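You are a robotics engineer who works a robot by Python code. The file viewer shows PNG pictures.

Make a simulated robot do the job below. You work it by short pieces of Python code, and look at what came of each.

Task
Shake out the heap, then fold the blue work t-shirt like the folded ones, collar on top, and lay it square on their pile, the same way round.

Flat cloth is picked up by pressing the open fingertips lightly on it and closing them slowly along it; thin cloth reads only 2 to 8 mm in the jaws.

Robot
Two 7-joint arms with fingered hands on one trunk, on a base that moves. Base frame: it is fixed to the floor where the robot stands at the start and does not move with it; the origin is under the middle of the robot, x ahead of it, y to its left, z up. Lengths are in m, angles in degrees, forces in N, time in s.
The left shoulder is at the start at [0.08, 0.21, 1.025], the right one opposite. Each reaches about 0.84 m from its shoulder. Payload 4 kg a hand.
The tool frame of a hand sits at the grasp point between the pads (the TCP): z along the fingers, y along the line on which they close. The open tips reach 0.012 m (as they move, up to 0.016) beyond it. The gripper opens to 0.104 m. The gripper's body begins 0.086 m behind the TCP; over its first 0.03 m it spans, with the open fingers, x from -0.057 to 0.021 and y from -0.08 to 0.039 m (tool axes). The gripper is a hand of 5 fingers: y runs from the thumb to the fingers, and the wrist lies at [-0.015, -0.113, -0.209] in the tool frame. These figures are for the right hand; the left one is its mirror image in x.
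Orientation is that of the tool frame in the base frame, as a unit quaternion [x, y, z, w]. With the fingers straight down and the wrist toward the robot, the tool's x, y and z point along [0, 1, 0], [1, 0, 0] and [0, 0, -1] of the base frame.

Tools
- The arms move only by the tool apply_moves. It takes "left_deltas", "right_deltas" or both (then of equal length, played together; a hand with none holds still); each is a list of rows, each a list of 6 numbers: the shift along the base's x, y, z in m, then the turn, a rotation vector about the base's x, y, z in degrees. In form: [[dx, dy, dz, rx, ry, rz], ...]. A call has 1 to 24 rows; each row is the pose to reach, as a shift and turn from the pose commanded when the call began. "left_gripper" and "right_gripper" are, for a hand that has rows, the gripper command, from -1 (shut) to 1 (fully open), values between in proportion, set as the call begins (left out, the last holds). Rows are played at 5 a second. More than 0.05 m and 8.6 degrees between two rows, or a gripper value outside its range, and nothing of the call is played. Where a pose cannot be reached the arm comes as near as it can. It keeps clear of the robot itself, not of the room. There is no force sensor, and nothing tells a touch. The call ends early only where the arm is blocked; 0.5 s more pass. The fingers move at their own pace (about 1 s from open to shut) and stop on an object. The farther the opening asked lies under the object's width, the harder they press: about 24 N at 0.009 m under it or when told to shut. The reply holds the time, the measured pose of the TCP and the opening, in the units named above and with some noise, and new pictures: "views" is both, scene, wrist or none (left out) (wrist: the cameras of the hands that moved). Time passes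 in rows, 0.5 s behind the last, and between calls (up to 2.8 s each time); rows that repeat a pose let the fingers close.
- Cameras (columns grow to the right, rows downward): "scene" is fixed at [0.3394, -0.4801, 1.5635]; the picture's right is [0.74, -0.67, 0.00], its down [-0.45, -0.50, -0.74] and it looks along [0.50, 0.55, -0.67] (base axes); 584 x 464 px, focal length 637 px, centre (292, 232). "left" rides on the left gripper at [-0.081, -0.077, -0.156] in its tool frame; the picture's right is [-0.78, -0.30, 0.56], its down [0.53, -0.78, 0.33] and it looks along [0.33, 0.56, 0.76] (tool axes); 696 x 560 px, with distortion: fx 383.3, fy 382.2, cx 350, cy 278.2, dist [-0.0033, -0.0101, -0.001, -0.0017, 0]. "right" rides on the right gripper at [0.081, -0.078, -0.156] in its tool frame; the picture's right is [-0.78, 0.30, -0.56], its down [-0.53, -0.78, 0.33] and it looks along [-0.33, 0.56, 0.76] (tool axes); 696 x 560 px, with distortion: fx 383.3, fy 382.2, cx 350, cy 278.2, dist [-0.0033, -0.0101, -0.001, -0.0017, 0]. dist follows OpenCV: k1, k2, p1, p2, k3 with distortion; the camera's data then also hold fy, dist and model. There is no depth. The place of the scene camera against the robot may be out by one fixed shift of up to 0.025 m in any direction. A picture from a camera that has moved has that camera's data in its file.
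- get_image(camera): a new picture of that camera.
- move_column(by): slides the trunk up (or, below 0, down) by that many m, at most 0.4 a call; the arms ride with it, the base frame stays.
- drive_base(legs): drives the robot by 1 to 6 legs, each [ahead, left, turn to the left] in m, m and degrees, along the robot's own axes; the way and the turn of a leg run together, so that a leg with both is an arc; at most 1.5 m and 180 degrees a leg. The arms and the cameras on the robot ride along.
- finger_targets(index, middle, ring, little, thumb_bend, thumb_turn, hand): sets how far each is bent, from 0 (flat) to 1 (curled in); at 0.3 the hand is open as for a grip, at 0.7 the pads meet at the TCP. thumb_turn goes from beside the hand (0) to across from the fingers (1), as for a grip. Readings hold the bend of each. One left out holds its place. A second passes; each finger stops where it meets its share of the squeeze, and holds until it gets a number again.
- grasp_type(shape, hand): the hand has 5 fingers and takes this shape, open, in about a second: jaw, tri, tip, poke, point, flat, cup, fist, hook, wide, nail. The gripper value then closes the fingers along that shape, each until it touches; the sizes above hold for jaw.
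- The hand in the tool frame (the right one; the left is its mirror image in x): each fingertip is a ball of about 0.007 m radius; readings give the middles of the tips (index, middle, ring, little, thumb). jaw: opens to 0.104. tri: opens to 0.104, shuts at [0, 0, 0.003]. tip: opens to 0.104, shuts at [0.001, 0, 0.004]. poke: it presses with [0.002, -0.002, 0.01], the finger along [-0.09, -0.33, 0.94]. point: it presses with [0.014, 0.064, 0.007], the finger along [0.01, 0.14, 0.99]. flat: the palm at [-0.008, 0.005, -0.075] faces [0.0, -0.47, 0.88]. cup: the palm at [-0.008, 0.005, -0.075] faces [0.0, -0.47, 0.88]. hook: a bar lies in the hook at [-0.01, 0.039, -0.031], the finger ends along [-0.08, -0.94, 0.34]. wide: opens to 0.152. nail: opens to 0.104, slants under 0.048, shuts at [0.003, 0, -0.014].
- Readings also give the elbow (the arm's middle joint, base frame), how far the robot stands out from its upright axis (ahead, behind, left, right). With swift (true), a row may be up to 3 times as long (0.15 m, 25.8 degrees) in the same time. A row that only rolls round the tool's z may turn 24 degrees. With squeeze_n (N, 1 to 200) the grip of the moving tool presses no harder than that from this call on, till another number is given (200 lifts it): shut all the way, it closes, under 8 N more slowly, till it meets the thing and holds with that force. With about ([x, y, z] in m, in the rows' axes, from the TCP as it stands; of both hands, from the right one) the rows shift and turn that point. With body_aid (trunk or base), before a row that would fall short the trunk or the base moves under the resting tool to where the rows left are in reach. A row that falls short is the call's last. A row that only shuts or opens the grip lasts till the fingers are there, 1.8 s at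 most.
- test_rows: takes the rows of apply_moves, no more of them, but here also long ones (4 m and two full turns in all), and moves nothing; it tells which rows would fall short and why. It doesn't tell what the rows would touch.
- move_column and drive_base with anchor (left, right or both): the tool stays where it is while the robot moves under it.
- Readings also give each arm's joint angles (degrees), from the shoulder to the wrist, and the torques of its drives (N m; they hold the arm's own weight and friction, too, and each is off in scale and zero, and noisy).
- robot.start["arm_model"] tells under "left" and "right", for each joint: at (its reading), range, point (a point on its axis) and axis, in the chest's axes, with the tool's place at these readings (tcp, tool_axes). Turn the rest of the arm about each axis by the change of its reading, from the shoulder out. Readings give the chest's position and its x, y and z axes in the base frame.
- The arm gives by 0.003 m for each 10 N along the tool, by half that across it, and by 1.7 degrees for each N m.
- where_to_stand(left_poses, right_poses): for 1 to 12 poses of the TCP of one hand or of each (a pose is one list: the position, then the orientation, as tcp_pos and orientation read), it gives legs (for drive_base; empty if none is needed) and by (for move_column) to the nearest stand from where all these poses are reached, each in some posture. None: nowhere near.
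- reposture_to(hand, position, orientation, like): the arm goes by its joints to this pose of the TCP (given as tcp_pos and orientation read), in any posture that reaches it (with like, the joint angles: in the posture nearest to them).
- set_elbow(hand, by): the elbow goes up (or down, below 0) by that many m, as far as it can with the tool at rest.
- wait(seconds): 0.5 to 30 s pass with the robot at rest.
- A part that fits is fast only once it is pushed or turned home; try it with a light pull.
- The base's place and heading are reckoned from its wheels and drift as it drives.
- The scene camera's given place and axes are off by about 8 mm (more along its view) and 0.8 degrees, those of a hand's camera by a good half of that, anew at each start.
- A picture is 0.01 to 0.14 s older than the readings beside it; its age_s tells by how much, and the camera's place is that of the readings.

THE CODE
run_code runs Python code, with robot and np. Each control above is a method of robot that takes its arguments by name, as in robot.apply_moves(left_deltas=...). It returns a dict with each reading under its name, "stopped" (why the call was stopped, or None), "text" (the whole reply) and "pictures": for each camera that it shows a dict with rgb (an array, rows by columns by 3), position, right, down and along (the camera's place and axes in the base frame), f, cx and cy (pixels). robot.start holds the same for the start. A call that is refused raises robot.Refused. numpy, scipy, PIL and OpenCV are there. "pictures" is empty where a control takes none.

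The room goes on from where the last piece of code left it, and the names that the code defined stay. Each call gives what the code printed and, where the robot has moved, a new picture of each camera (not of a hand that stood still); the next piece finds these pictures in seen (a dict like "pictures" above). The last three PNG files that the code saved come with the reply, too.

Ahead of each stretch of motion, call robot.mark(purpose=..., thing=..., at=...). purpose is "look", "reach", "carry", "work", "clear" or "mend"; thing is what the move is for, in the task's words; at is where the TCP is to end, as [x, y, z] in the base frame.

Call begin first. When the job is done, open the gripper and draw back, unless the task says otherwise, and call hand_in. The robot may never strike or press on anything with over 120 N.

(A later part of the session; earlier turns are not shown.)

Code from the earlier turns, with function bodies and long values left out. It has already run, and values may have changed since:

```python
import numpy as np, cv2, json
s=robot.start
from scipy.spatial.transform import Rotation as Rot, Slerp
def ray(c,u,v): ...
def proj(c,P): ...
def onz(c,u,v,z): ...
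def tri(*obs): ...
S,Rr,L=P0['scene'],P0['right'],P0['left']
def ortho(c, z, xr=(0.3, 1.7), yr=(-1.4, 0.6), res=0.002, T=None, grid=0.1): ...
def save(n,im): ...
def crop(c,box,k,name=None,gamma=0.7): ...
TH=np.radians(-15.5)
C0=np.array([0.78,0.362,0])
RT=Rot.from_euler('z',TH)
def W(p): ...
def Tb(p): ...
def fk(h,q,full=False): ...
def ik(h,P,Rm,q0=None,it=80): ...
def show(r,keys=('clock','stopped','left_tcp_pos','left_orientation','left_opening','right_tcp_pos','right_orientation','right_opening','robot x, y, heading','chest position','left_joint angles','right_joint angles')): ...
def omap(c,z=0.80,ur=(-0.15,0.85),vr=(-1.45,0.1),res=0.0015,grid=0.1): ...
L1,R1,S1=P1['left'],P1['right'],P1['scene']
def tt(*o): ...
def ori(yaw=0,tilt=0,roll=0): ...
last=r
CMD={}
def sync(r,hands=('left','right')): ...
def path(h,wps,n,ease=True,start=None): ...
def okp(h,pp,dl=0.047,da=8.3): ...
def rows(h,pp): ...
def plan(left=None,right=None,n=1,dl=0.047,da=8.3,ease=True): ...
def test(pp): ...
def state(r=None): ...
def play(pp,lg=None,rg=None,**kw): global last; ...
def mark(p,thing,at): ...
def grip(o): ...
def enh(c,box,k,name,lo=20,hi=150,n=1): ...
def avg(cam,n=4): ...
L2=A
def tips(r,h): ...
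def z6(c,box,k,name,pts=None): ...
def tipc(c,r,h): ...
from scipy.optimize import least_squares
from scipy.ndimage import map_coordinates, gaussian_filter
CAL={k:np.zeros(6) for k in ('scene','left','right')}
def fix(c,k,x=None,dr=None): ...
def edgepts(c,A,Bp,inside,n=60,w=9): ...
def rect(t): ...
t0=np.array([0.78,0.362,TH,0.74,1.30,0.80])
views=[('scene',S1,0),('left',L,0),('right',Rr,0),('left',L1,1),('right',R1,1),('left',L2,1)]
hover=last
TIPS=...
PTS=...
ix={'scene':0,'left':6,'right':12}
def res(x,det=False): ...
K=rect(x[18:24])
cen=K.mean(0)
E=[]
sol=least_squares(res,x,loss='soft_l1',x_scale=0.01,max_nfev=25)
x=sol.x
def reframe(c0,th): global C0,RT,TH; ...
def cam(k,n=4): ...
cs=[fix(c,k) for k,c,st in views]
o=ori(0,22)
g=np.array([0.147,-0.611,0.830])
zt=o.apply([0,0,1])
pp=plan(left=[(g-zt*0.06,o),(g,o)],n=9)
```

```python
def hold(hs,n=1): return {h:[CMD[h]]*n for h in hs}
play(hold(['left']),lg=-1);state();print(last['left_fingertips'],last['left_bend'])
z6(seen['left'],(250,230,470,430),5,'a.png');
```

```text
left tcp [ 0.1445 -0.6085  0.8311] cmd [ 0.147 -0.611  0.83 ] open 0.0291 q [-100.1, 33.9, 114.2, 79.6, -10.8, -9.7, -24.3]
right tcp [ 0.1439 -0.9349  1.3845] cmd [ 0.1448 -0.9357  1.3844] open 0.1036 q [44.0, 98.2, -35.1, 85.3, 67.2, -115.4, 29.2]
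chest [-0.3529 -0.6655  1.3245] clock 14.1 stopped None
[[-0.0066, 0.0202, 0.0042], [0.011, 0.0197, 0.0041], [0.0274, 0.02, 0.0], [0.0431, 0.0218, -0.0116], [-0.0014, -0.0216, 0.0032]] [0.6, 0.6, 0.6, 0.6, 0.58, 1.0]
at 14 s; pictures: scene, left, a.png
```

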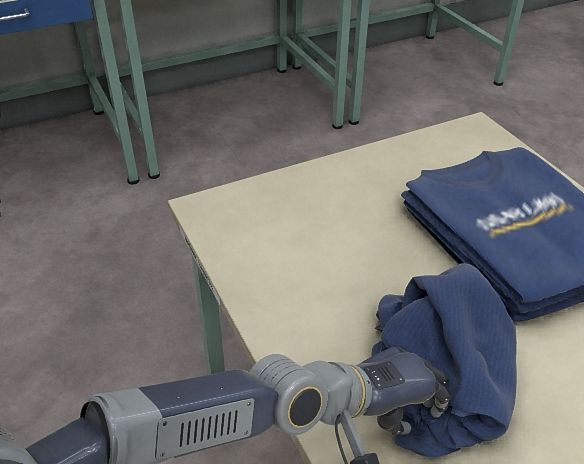

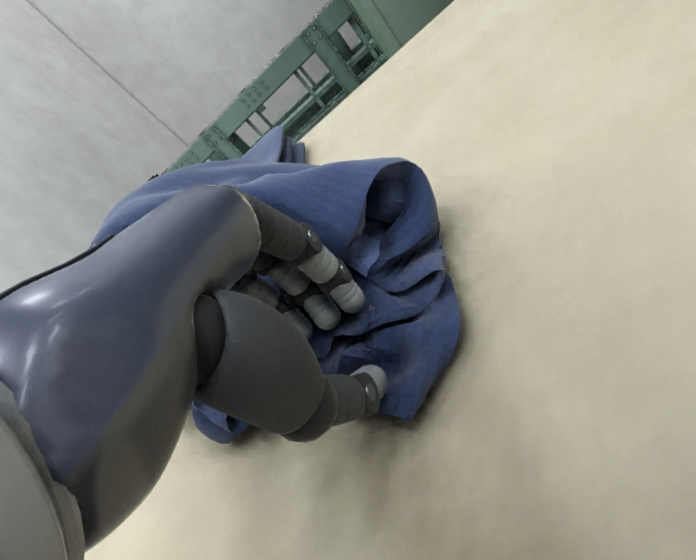

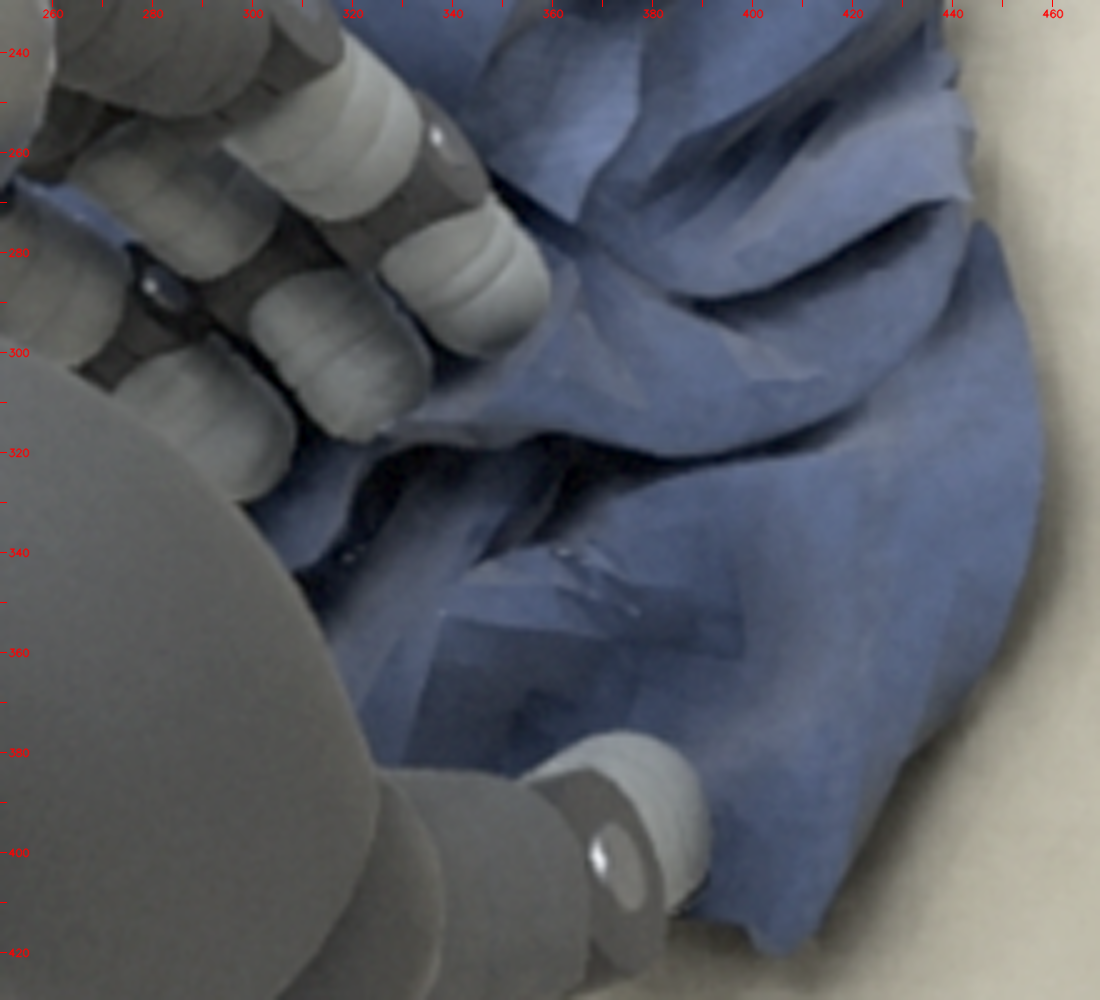

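```python
print(last['text'][:400])
t=robot.get_image(camera='left');print(t.keys())
play(hold(['left'],3),lg=-1);state();print(last['left_fingertips'],last['left_bend'])
z6(seen['left'],(250,230,470,430),5,'a.png') if False else None
```

```text
clock: 14.1
left_tcp_pos: [0.7558, -0.2564, 0.8311]
left_orientation: [0.781, 0.595, 0.115, 0.152]
left_opening: 0.0291
left_shape: jaw
left_bend: [0.6, 0.6, 0.6, 0.6, 0.58, 1.0]
left_fingertips: [[-0.0066, 0.0202, 0.0042], [0.011, 0.0197, 0.0041], [0.0274, 0.02, 0.0], [0.0431, 0.0218, -0.0116], [-0.0014, -0.0216, 0.0032]]
left_joint angles: [-100.1, 33.9, 114.2, 79.6, -10.8, -9.7, -24.3]
left_joi
dict_keys(['stopped', 'text', 'taken', 'pictures'])
left tcp [ 0.1444 -0.6086  0.8311] cmd [ 0.147 -0.611  0.83 ] open 0.0 q [-100.1, 34.0, 114.2, 79.6, -10.8, -9.7, -24.3]
right tcp [ 0.1438 -0.9349  1.3845] cmd [ 0.1448 -0.9357  1.3844] open 0.1036 q [44.0, 98.2, -35.1, 85.3, 67.2, -115.4, 29.2]
chest [-0.3529 -0.6655  1.3245] clock 16.1 stopped None
[[-0.0048, 0.0048, 0.0049], [0.0098, 0.0003, 0.004], [0.0274, -0.0011, 0.001], [0.0429, 0.0017, -0.013], [-0.0002, -0.0007, 0.0017]] [0.69, 0.71, 0.72, 0.72, 0.7, 1.0]
at 16 s; pictures: scene, left
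```

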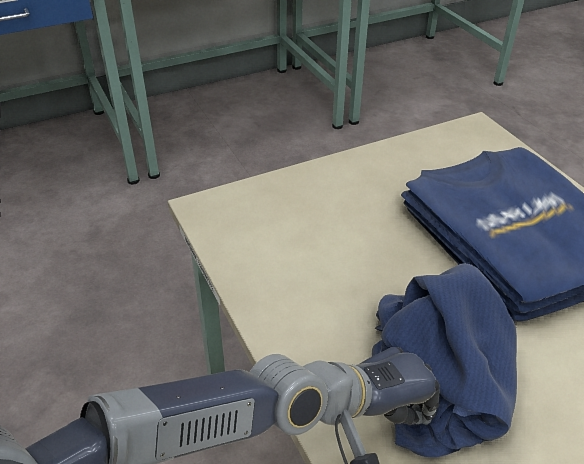

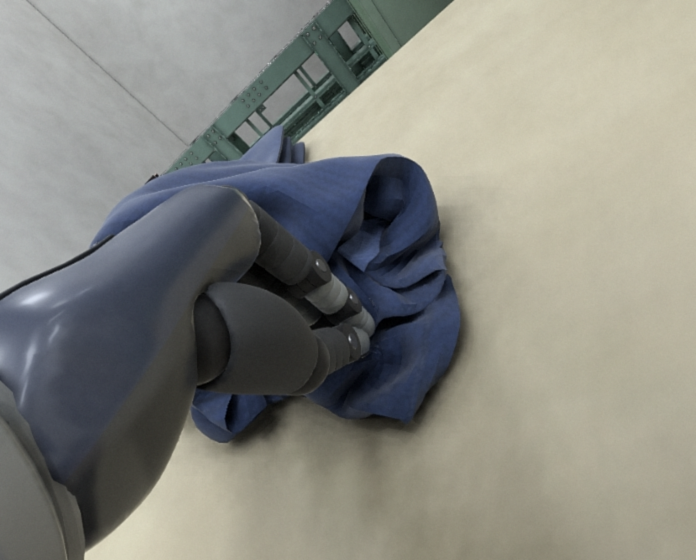

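```python
z6(cam('left'),(270,240,470,430),5,'a.png');z6(cam('scene'),(370,350,500,464),7,'b.png');
```

```text
at 19 s; pictures: a.png, b.png
```

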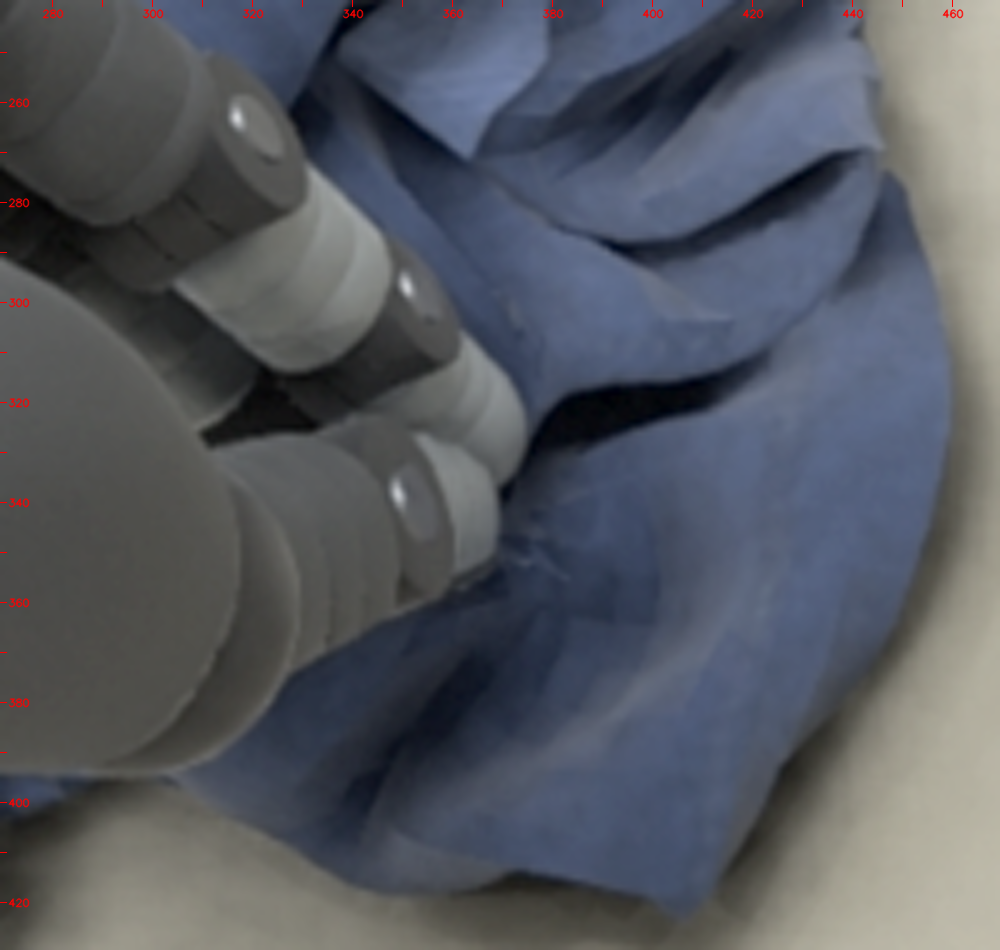

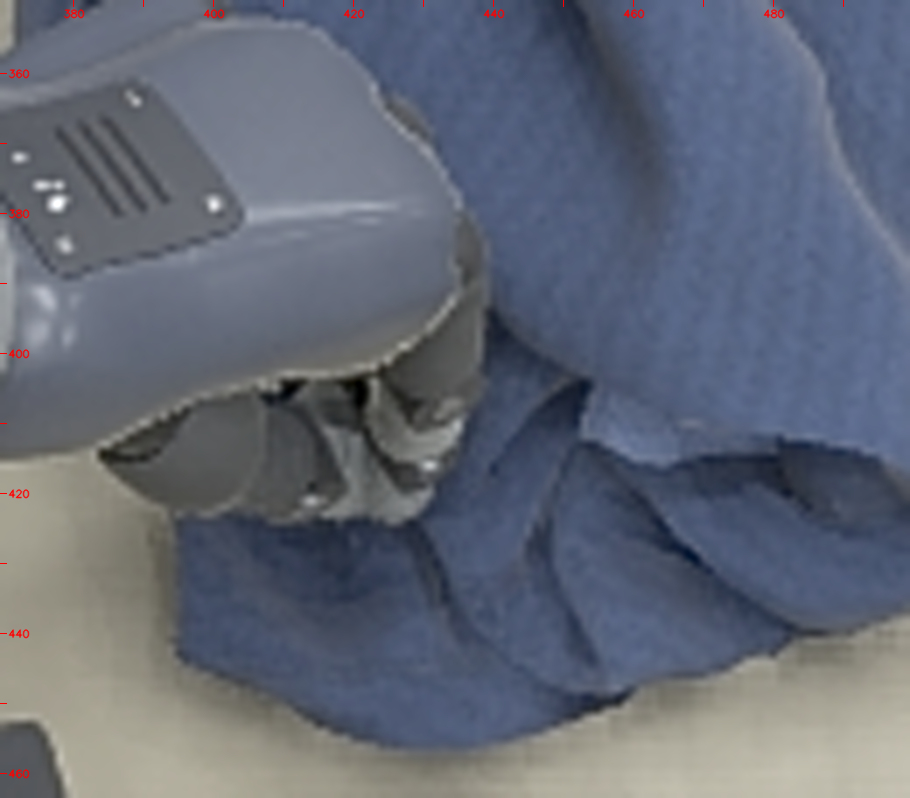

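```python
pp=plan(left=[([0.14,-0.62,0.94],ori(0,25))],n=5)
mark('carry','the heap',[0.14,-0.62,0.94])
play(pp);state();print(last['left_fingertips'])
```

```text
left tcp [ 0.1381 -0.618   0.9411] cmd [ 0.14 -0.62  0.94] open 0.0 q [-104.6, 44.9, 114.0, 99.6, -16.8, -20.3, -26.8]
right tcp [ 0.144  -0.9353  1.3844] cmd [ 0.1448 -0.9357  1.3844] open 0.1036 q [44.0, 98.2, -35.2, 85.3, 67.2, -115.4, 29.2]
chest [-0.353  -0.666   1.3245] clock 20.2 stopped None
[[-0.0092, 0.0039, 0.0032], [0.0097, 0.0022, 0.0029], [0.0275, 0.0031, 0.001], [0.043, 0.0062, -0.0125], [0.0003, 0.0011, 0.001]]
at 20 s; pictures: scene, left
```

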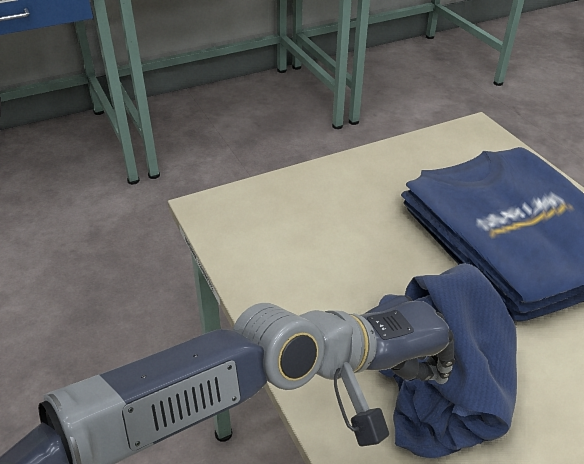

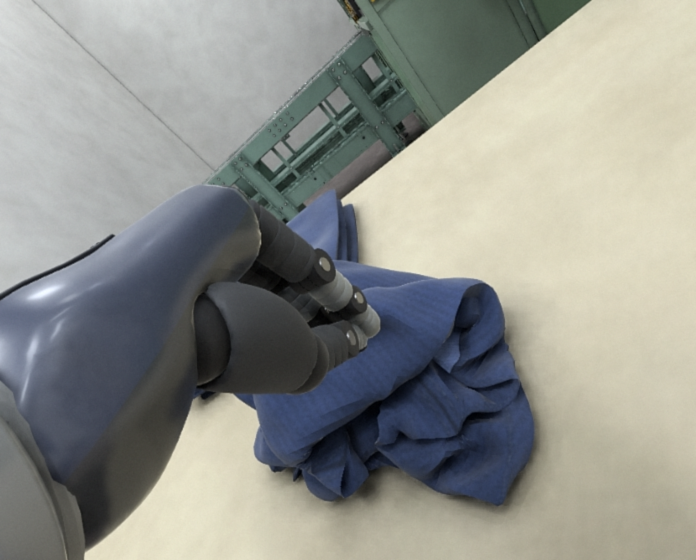

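```python
L3=cam('left',6)
enh(L3,(330,260,550,520),5,'a.png',lo=20,hi=120)
save('b.png',omap(L3,z=0.82,ur=(0.05,0.3),vr=(-0.72,-0.45),res=0.0004,grid=0.02))
```

```text
at 22 s; pictures: a.png, b.png
```

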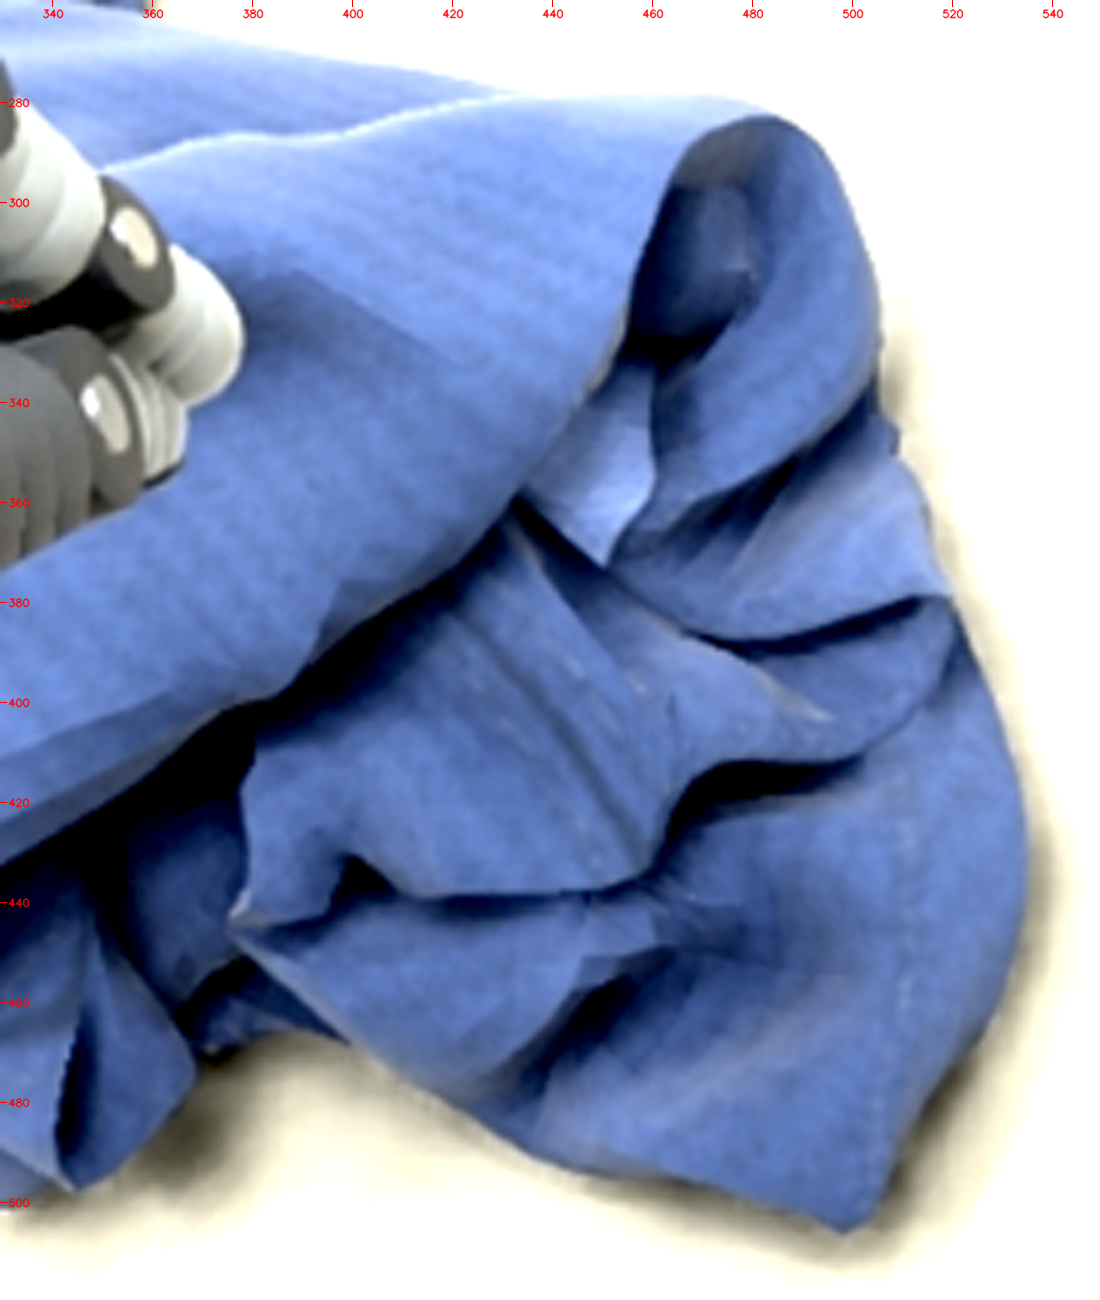

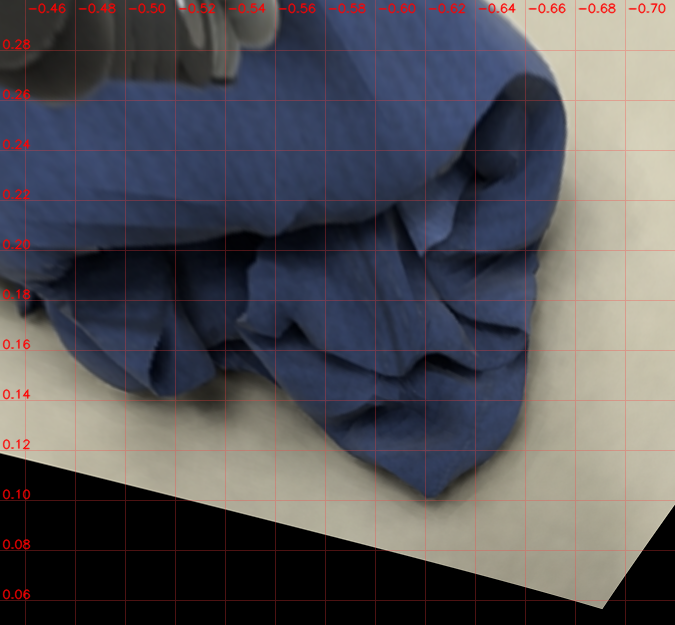

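```python
g=np.array([0.137,-0.618,0.812]);o=ori(0,3)
pp=plan(left=[(g+[0,0,0.06],o),(g,o)],n=8)
test(pp)
mark('mend','the heap',g)
play(pp,lg=grip(0.05));state();print(last['left_fingertips'],last['left_joint torques'])
a=robot.get_image(camera='left')['pictures']['left'];save('a.png',a['rgb'])
play(hold(['left'],7),lg=-1);state();print(last['left_fingertips'],last['left_joint torques'])
```

```text
8 rows: every row is in reach
left fingertips at the last pose, as now bent (base frame): [[0.745, -0.267, 0.809], [0.751, -0.251, 0.809], [0.755, -0.236, 0.812], [0.761, -0.221, 0.825], [0.743, -0.259, 0.81]]
left tcp [ 0.1355 -0.6162  0.8166] cmd [ 0.137 -0.618  0.812] open 0.0493 q [-81.7, 47.0, 111.0, 78.2, -29.1, -28.0, -27.1]
right tcp [ 0.1424 -0.9352  1.385 ] cmd [ 0.1448 -0.9357  1.3844] open 0.1036 q [44.0, 98.3, -35.1, 85.3, 67.2, -115.4, 29.2]
chest [-0.3543 -0.666   1.3241] clock 26.4 stopped None
[[-0.0066, 0.0315, 0.0044], [0.0113, 0.032, 0.0031], [0.028, 0.0331, -0.0002], [0.0423, 0.0342, -0.0126], [0.0, -0.0322, 0.0031]] [-0.08, 3.86, -1.35, 0.77, -0.19, -0.13, -0.03]
left tcp [ 0.1368 -0.616   0.8172] cmd [ 0.137 -0.618  0.812] open 0.0097 q [-81.6, 47.1, 110.9, 78.3, -29.0, -28.1, -27.2]
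right tcp [ 0.1433 -0.9351  1.3847] cmd [ 0.1448 -0.9357  1.3844] open 0.1036 q [44.0, 98.3, -35.2, 85.2, 67.2, -115.4, 29.2]
chest [-0.3535 -0.6659  1.3239] clock 28.6 stopped None
[[-0.0062, 0.0123, 0.0037], [0.0109, 0.0126, 0.0039], [0.0282, 0.0049, 0.0006], [0.0433, 0.0077, -0.012], [-0.0004, -0.0133, 0.0028]] [-0.28, 4.37, -0.55, 0.38, -0.6, -0.99, -0.05]
at 29 s; pictures: scene, left, a.png
```

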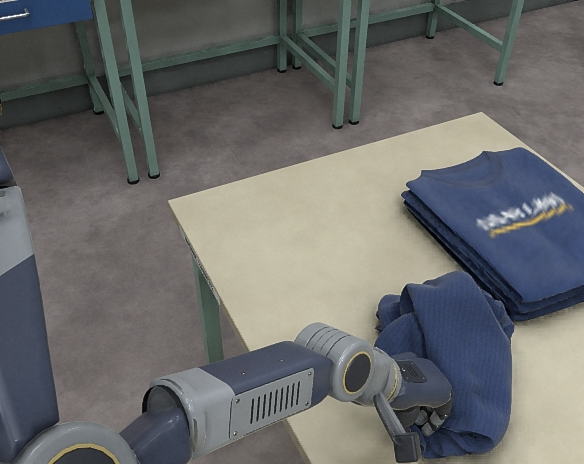

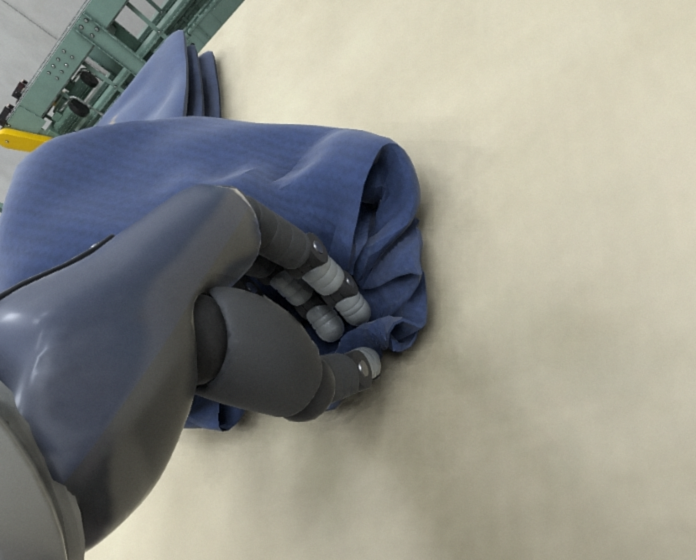

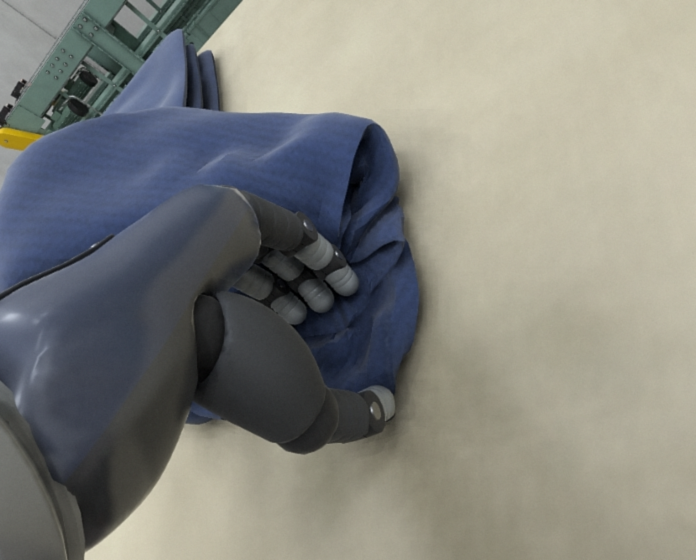

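```python
pp=plan(left=[([0.14,-0.61,0.95],ori(0,12)),([0.19,-0.56,1.3],ori(0,45)),([0.20,-0.53,1.70],ori(0,72))],right=[([0.06,-0.95,1.2],ori(45,58))],n=24)
t=test(pp)
def chk(h,p,o,q0=None,r=None):
    r=r or last
    Rc=np.array(r['chest axes']).T;pc=np.array(r['chest position'])
    q,e,a=ik(h,Rc.T@(W(p)-pc),Rc.T@(RT*o).as_matrix(),q0 if q0 is not None else r[h+'_joint angles'])
    pts=fk(h,q,True)[2];return q.round(0),round(e,4),round(a,1),'elbow',Tb(Rc@pts[3]+pc).round(2)
for h in pp:
    q=None
    for i in range(3,len(pp[h]),4):
        o=chk(h,*pp[h][i],q);q=o[0];print(h,i,o)
```

```text
24 rows: every row is in reach
left fingertips at the last pose, as now bent (base frame): [[0.834, -0.202, 1.711], [0.838, -0.184, 1.71], [0.838, -0.166, 1.707], [0.832, -0.149, 1.713], [0.829, -0.194, 1.699]]
right fingertips at the last pose, as now bent (base frame): [[0.609, -0.539, 1.249], [0.618, -0.553, 1.249], [0.624, -0.57, 1.251], [0.616, -0.591, 1.26], [0.557, -0.576, 1.15]]
left 3 (array([-88.,  54., 108.,  97., -29., -36., -31.]), np.float64(0.0), np.float64(0.0), 'elbow', array([-0.29, -0.7 ,  1.15]))
left 7 (array([-90.,  55.,  93., 115., -30., -45., -31.]), np.float64(0.0), np.float64(0.0), 'elbow', array([-0.3 , -0.7 ,  1.15]))
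left 11 (array([-70.,  52.,  59., 122., -30., -61., -26.]), np.float64(0.0), np.float64(0.0), 'elbow', array([-0.21, -0.68,  1.13]))
left 15 (array([-56.,  74.,  40., 117., -35., -69., -34.]), np.float64(0.0), np.float64(0.0), 'elbow', array([-0.13, -0.7 ,  1.23]))
left 19 (array([-45.,  92.,  27., 101., -35., -72., -30.]), np.float64(0.0), np.float64(0.0), 'elbow', array([-0.07, -0.67,  1.32]))
left 23 (array([-30., 103.,  15.,  85., -27., -71., -18.]), np.float64(0.0), np.float64(0.0), 'elbow', array([-0.02, -0.61,  1.37]))
right 3 (array([ 64., 102., -49.,  96.,  87., -90.,  31.]), np.float64(0.0), np.float64(0.0), 'elbow', array([-0.17, -1.15,  1.37]))
right 7 (array([ 71.,  86., -46., 108.,  84., -81.,  23.]), np.float64(0.0), np.float64(0.0), 'elbow', array([-0.2 , -1.16,  1.29]))
right 11 (array([ 74.,  62., -40., 116.,  81., -79.,   5.]), np.float64(0.0), np.float64(0.0), 'elbow', array([-0.22, -1.13,  1.17]))
right 15 (array([ 71.,  38., -28., 117.,  85., -82., -20.]), np.float64(0.0), np.float64(0.0), 'elbow', array([-0.23, -1.04,  1.08]))
right 19 (array([ 67.,  24., -18., 112.,  94., -87., -42.]), np.float64(0.0), np.float64(0.0), 'elbow', array([-0.24, -0.97,  1.04]))
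right 23 (array([ 65.,  18., -13., 106., 102., -92., -56.]), np.float64(0.0), np.float64(0.0), 'elbow', array([-0.25, -0.94,  1.03]))
at 30 s; pictures: scene, left
```

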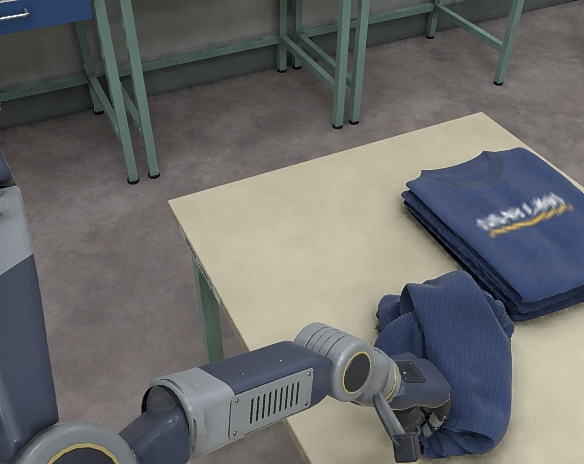

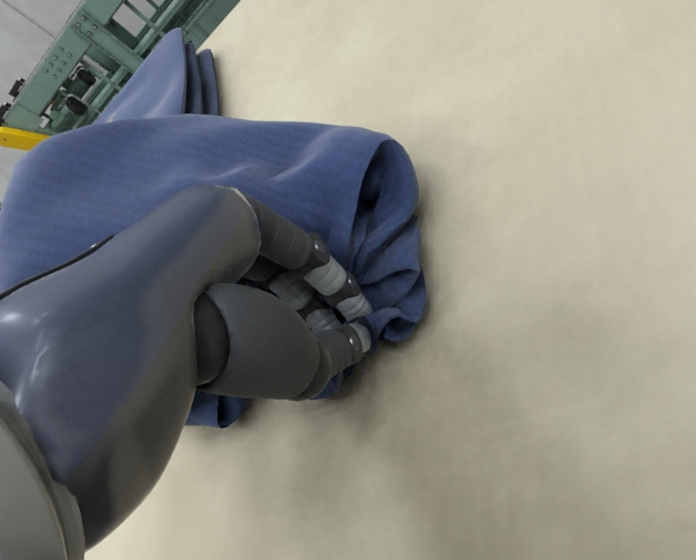

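```python
mark('work','shake out the heap',[0.20,-0.53,1.70])
play(pp);state();print(last['left_fingertips'])
```

```text
left tcp [ 0.1983 -0.528   1.7002] cmd [ 0.2  -0.53  1.7 ] open 0.0027 q [-36.9, 105.3, 20.2, 86.0, -32.5, -68.7, -24.1]
right tcp [ 0.0576 -0.949   1.2005] cmd [ 0.06 -0.95  1.2 ] open 0.1036 q [79.2, 18.8, -28.9, 107.0, 105.6, -87.9, -57.0]
chest [-0.3527 -0.6653  1.3246] clock 35.7 stopped None
[[-0.0056, 0.0121, 0.0035], [0.0111, 0.0117, 0.0032], [0.0278, 0.0073, 0.0005], [0.0431, 0.0083, -0.0129], [0.0004, -0.0003, 0.001]]
at 36 s; pictures: scene, right, left
```

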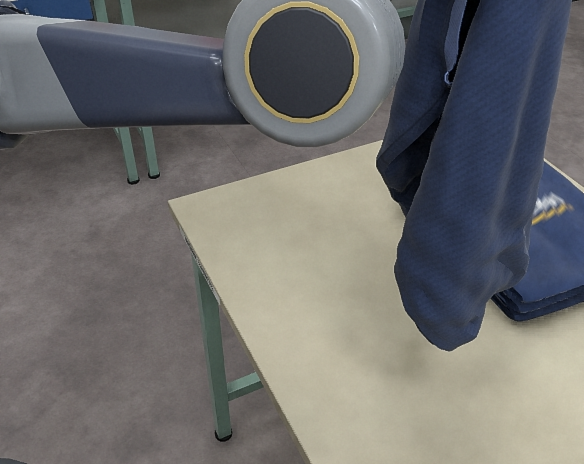

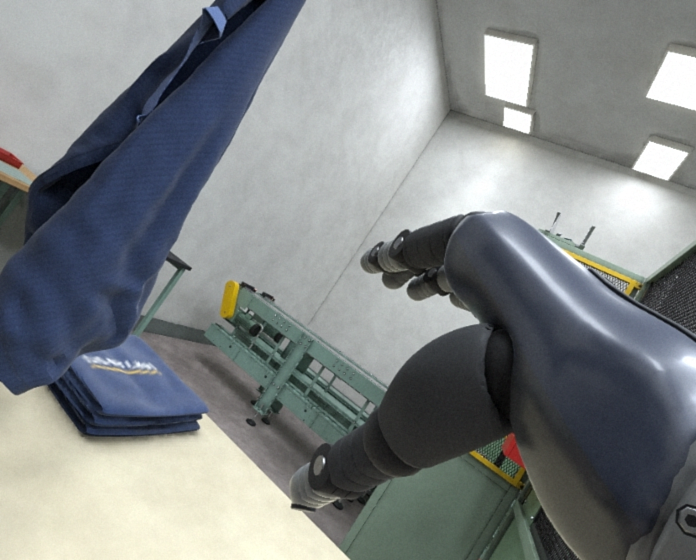

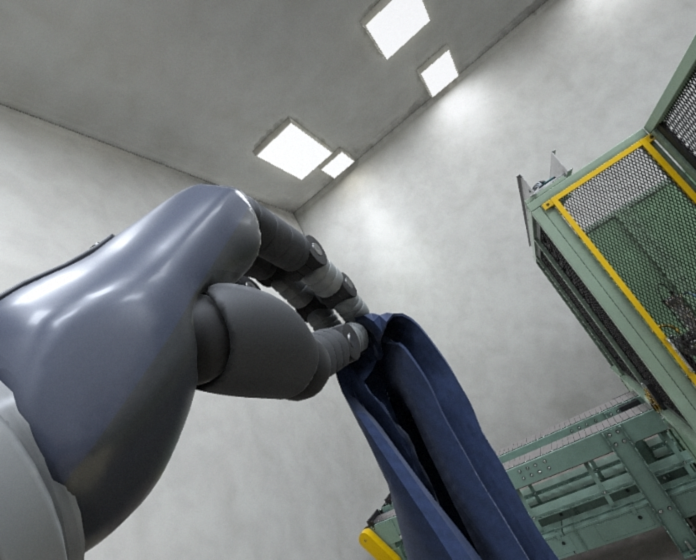

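```python
def vview(c,P,zr=(0.8,1.8),hw=0.25,res=0.001,gain=(15,130),grid=0.05):
    """picture on the upright plane through table point P that faces the camera"""
    o=Tb(c['position']);d=np.array([P[0]-o[0],P[1]-o[1],0]);d/=np.linalg.norm(d);rt=np.array([d[1],-d[0],0])
    ss=np.arange(-hw,hw,res);zs=np.arange(zr[1],zr[0],-res);Z,Sx=np.meshgrid(zs,ss,indexing='ij')
    Q=np.array([P[0],P[1],0])+Sx.reshape(-1,1)*rt+Z.reshape(-1,1)*np.array([0,0,1.])
    uv=proj(c,W(Q)).astype(np.float32).reshape(Z.shape+(2,))
    im=cv2.remap(c['rgb'],uv[...,0],uv[...,1],cv2.INTER_CUBIC).astype(float)
    im=(np.clip((im-gain[0])/(gain[1]-gain[0]),0,1)**0.75*255).astype(np.uint8)
    for z in np.arange(np.ceil(zr[0]/grid)*grid,zr[1],grid):
        y=int((zr[1]-z)/res);cv2.line(im,(0,y),(8,y),(255,0,0),1);cv2.putText(im,f'{z:.2f}',(10,y+4),0,0.4,(255,0,0),1,cv2.LINE_AA)
    for s_ in np.arange(-np.floor(hw/grid)*grid,hw,grid):
        x_=int((s_+hw)/res);cv2.line(im,(x_,0),(x_,8),(255,0,0),1);cv2.putText(im,f'{s_:.2f}',(x_-14,20),0,0.35,(255,0,0),1,cv2.LINE_AA)
    def pix(s_,z): return (c,)+tuple(proj(c,W(np.array([P[0],P[1],0])+s_*rt+[0,0,z]))[0])
    return im,pix
Rc,Sc,Lc=cam('right'),cam('scene'),cam('left')
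hp=CMD['left'][0]
i1,pr=vview(Rc,hp,gain=(5,110));i2,ps=vview(Sc,hp);i3,pl=vview(Lc,hp,gain=(5,110))
save('a.png',np.hstack([i1,i2,i3]))
enh(Rc,(100,0,320,180),5,'b.png',lo=5,hi=110);enh(Sc,(370,0,584,220),5,'c.png',lo=10,hi=120)
```

```text
at 38 s; pictures: a.png, b.png, c.png
```

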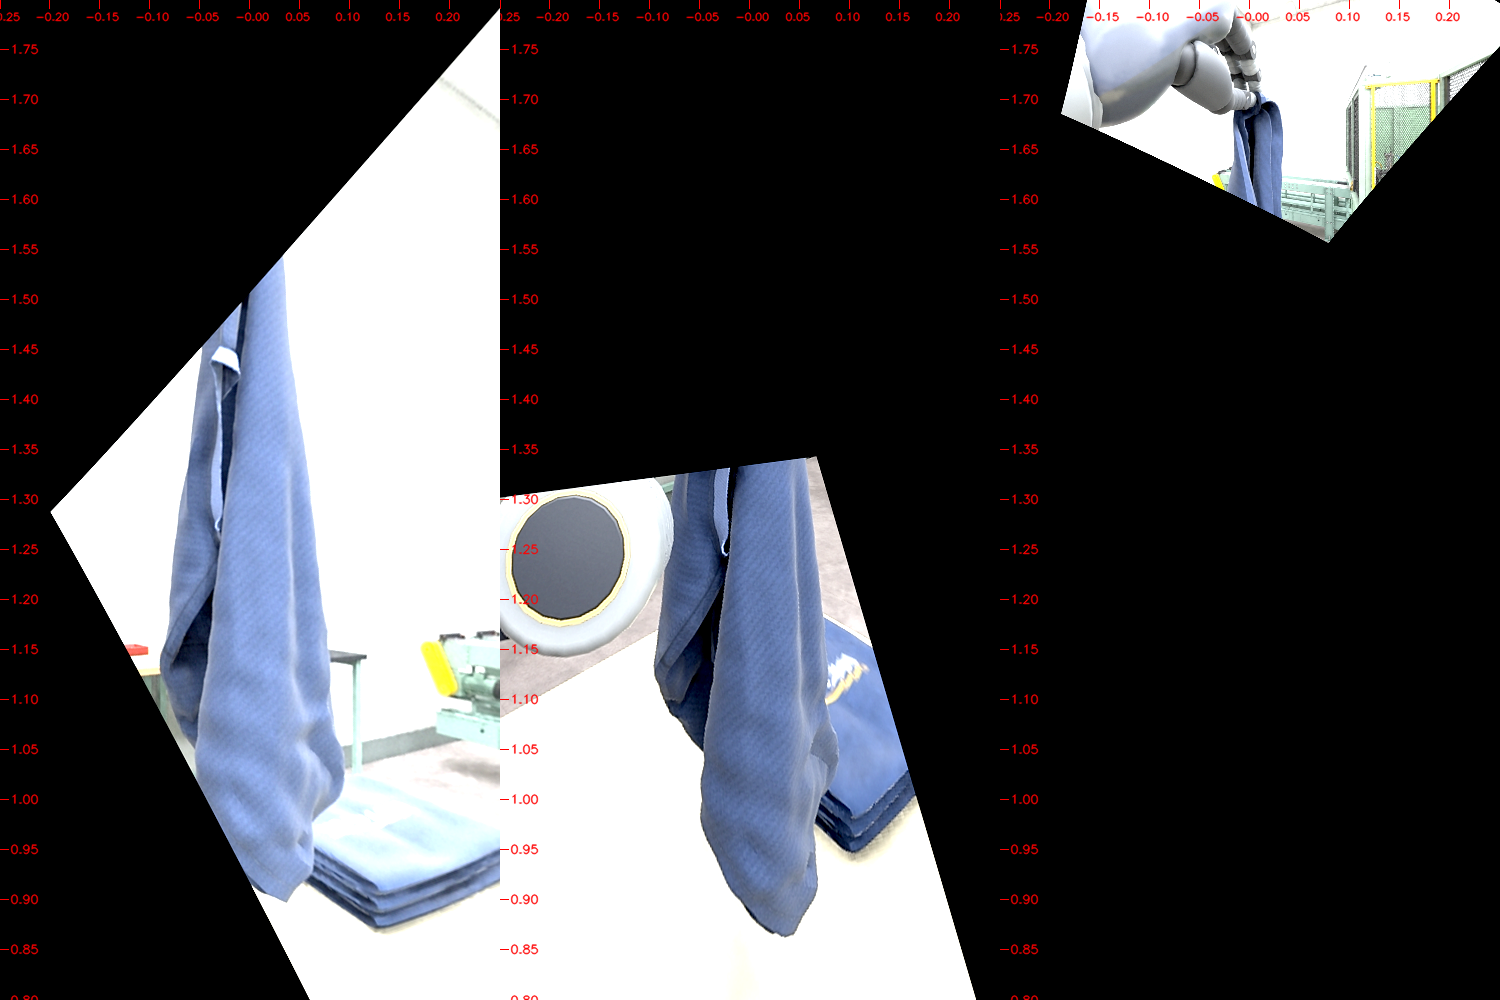

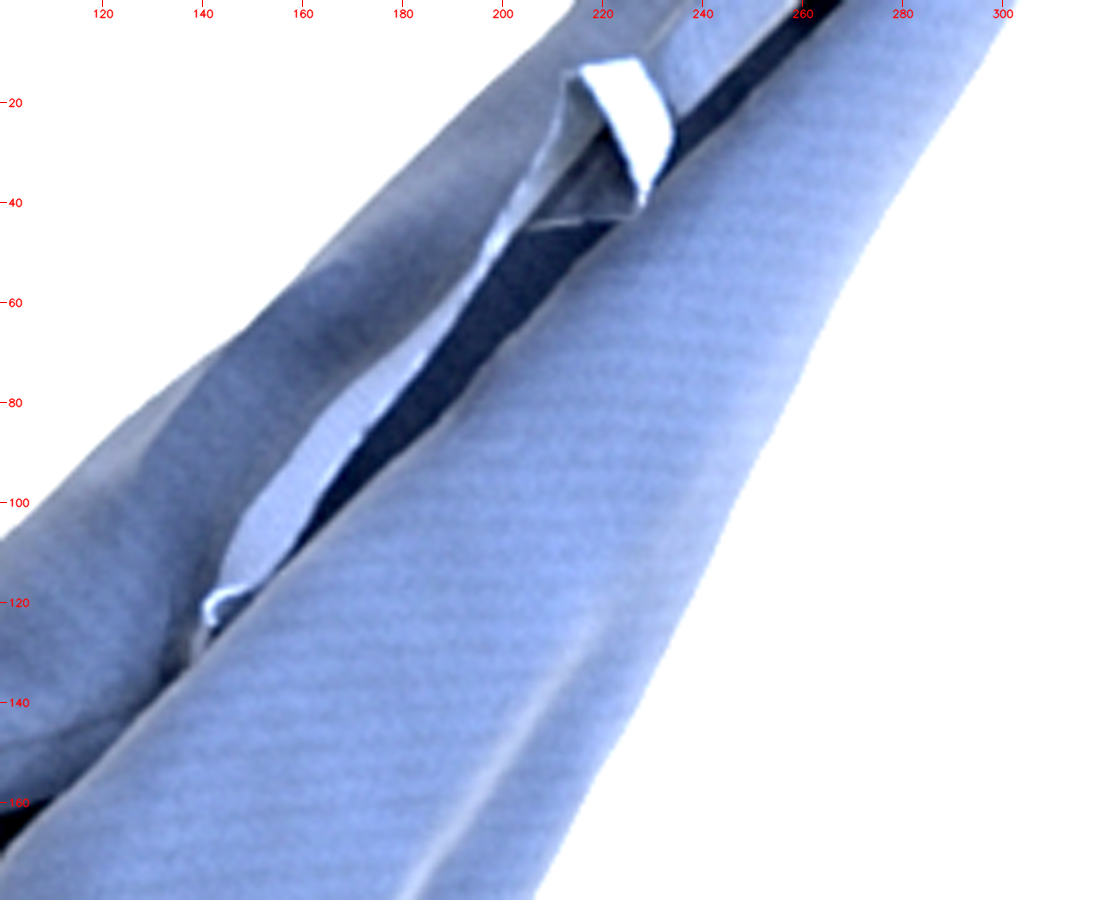

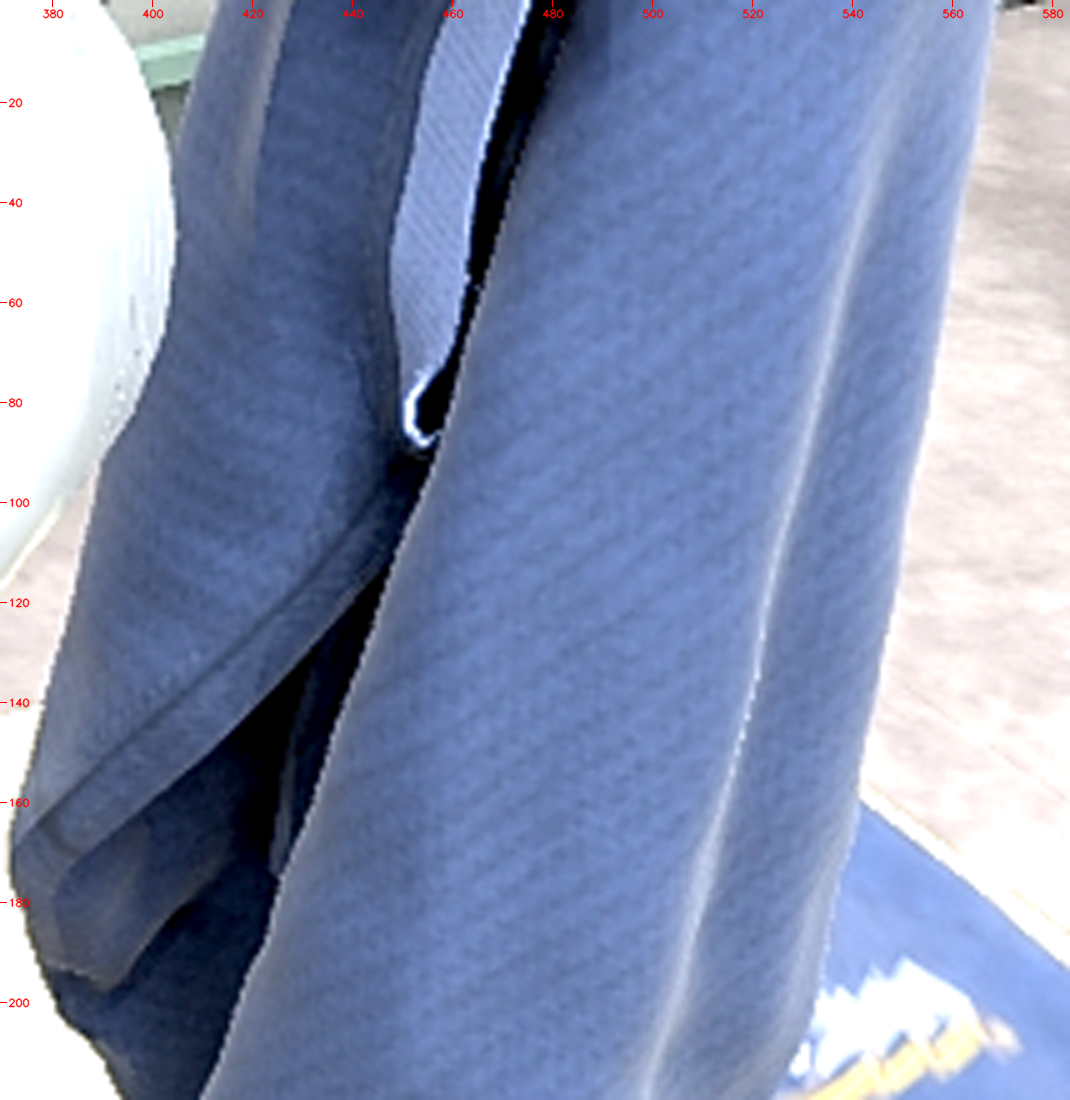

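```python
enh(Rc,(0,100,200,300),5,'a.png',lo=3,hi=80);enh(Sc,(360,60,480,240),6,'b.png',lo=8,hi=90)
print(Tb(Rc['position']),Tb(Sc['position']))
print('collar low',tt((Rc,141,123),(Sc,453,87)))
enh(Lc,(320,290,580,560),4,'c.png',lo=3,hi=100)
```

```text
[-0.12   -1.0085  1.2173] [-0.2056 -0.9415  1.5522]
collar low (array([ 0.1545, -0.5423,  1.2678]), [0.0001, 0.0001])
at 38 s; pictures: a.png, b.png, c.png
```

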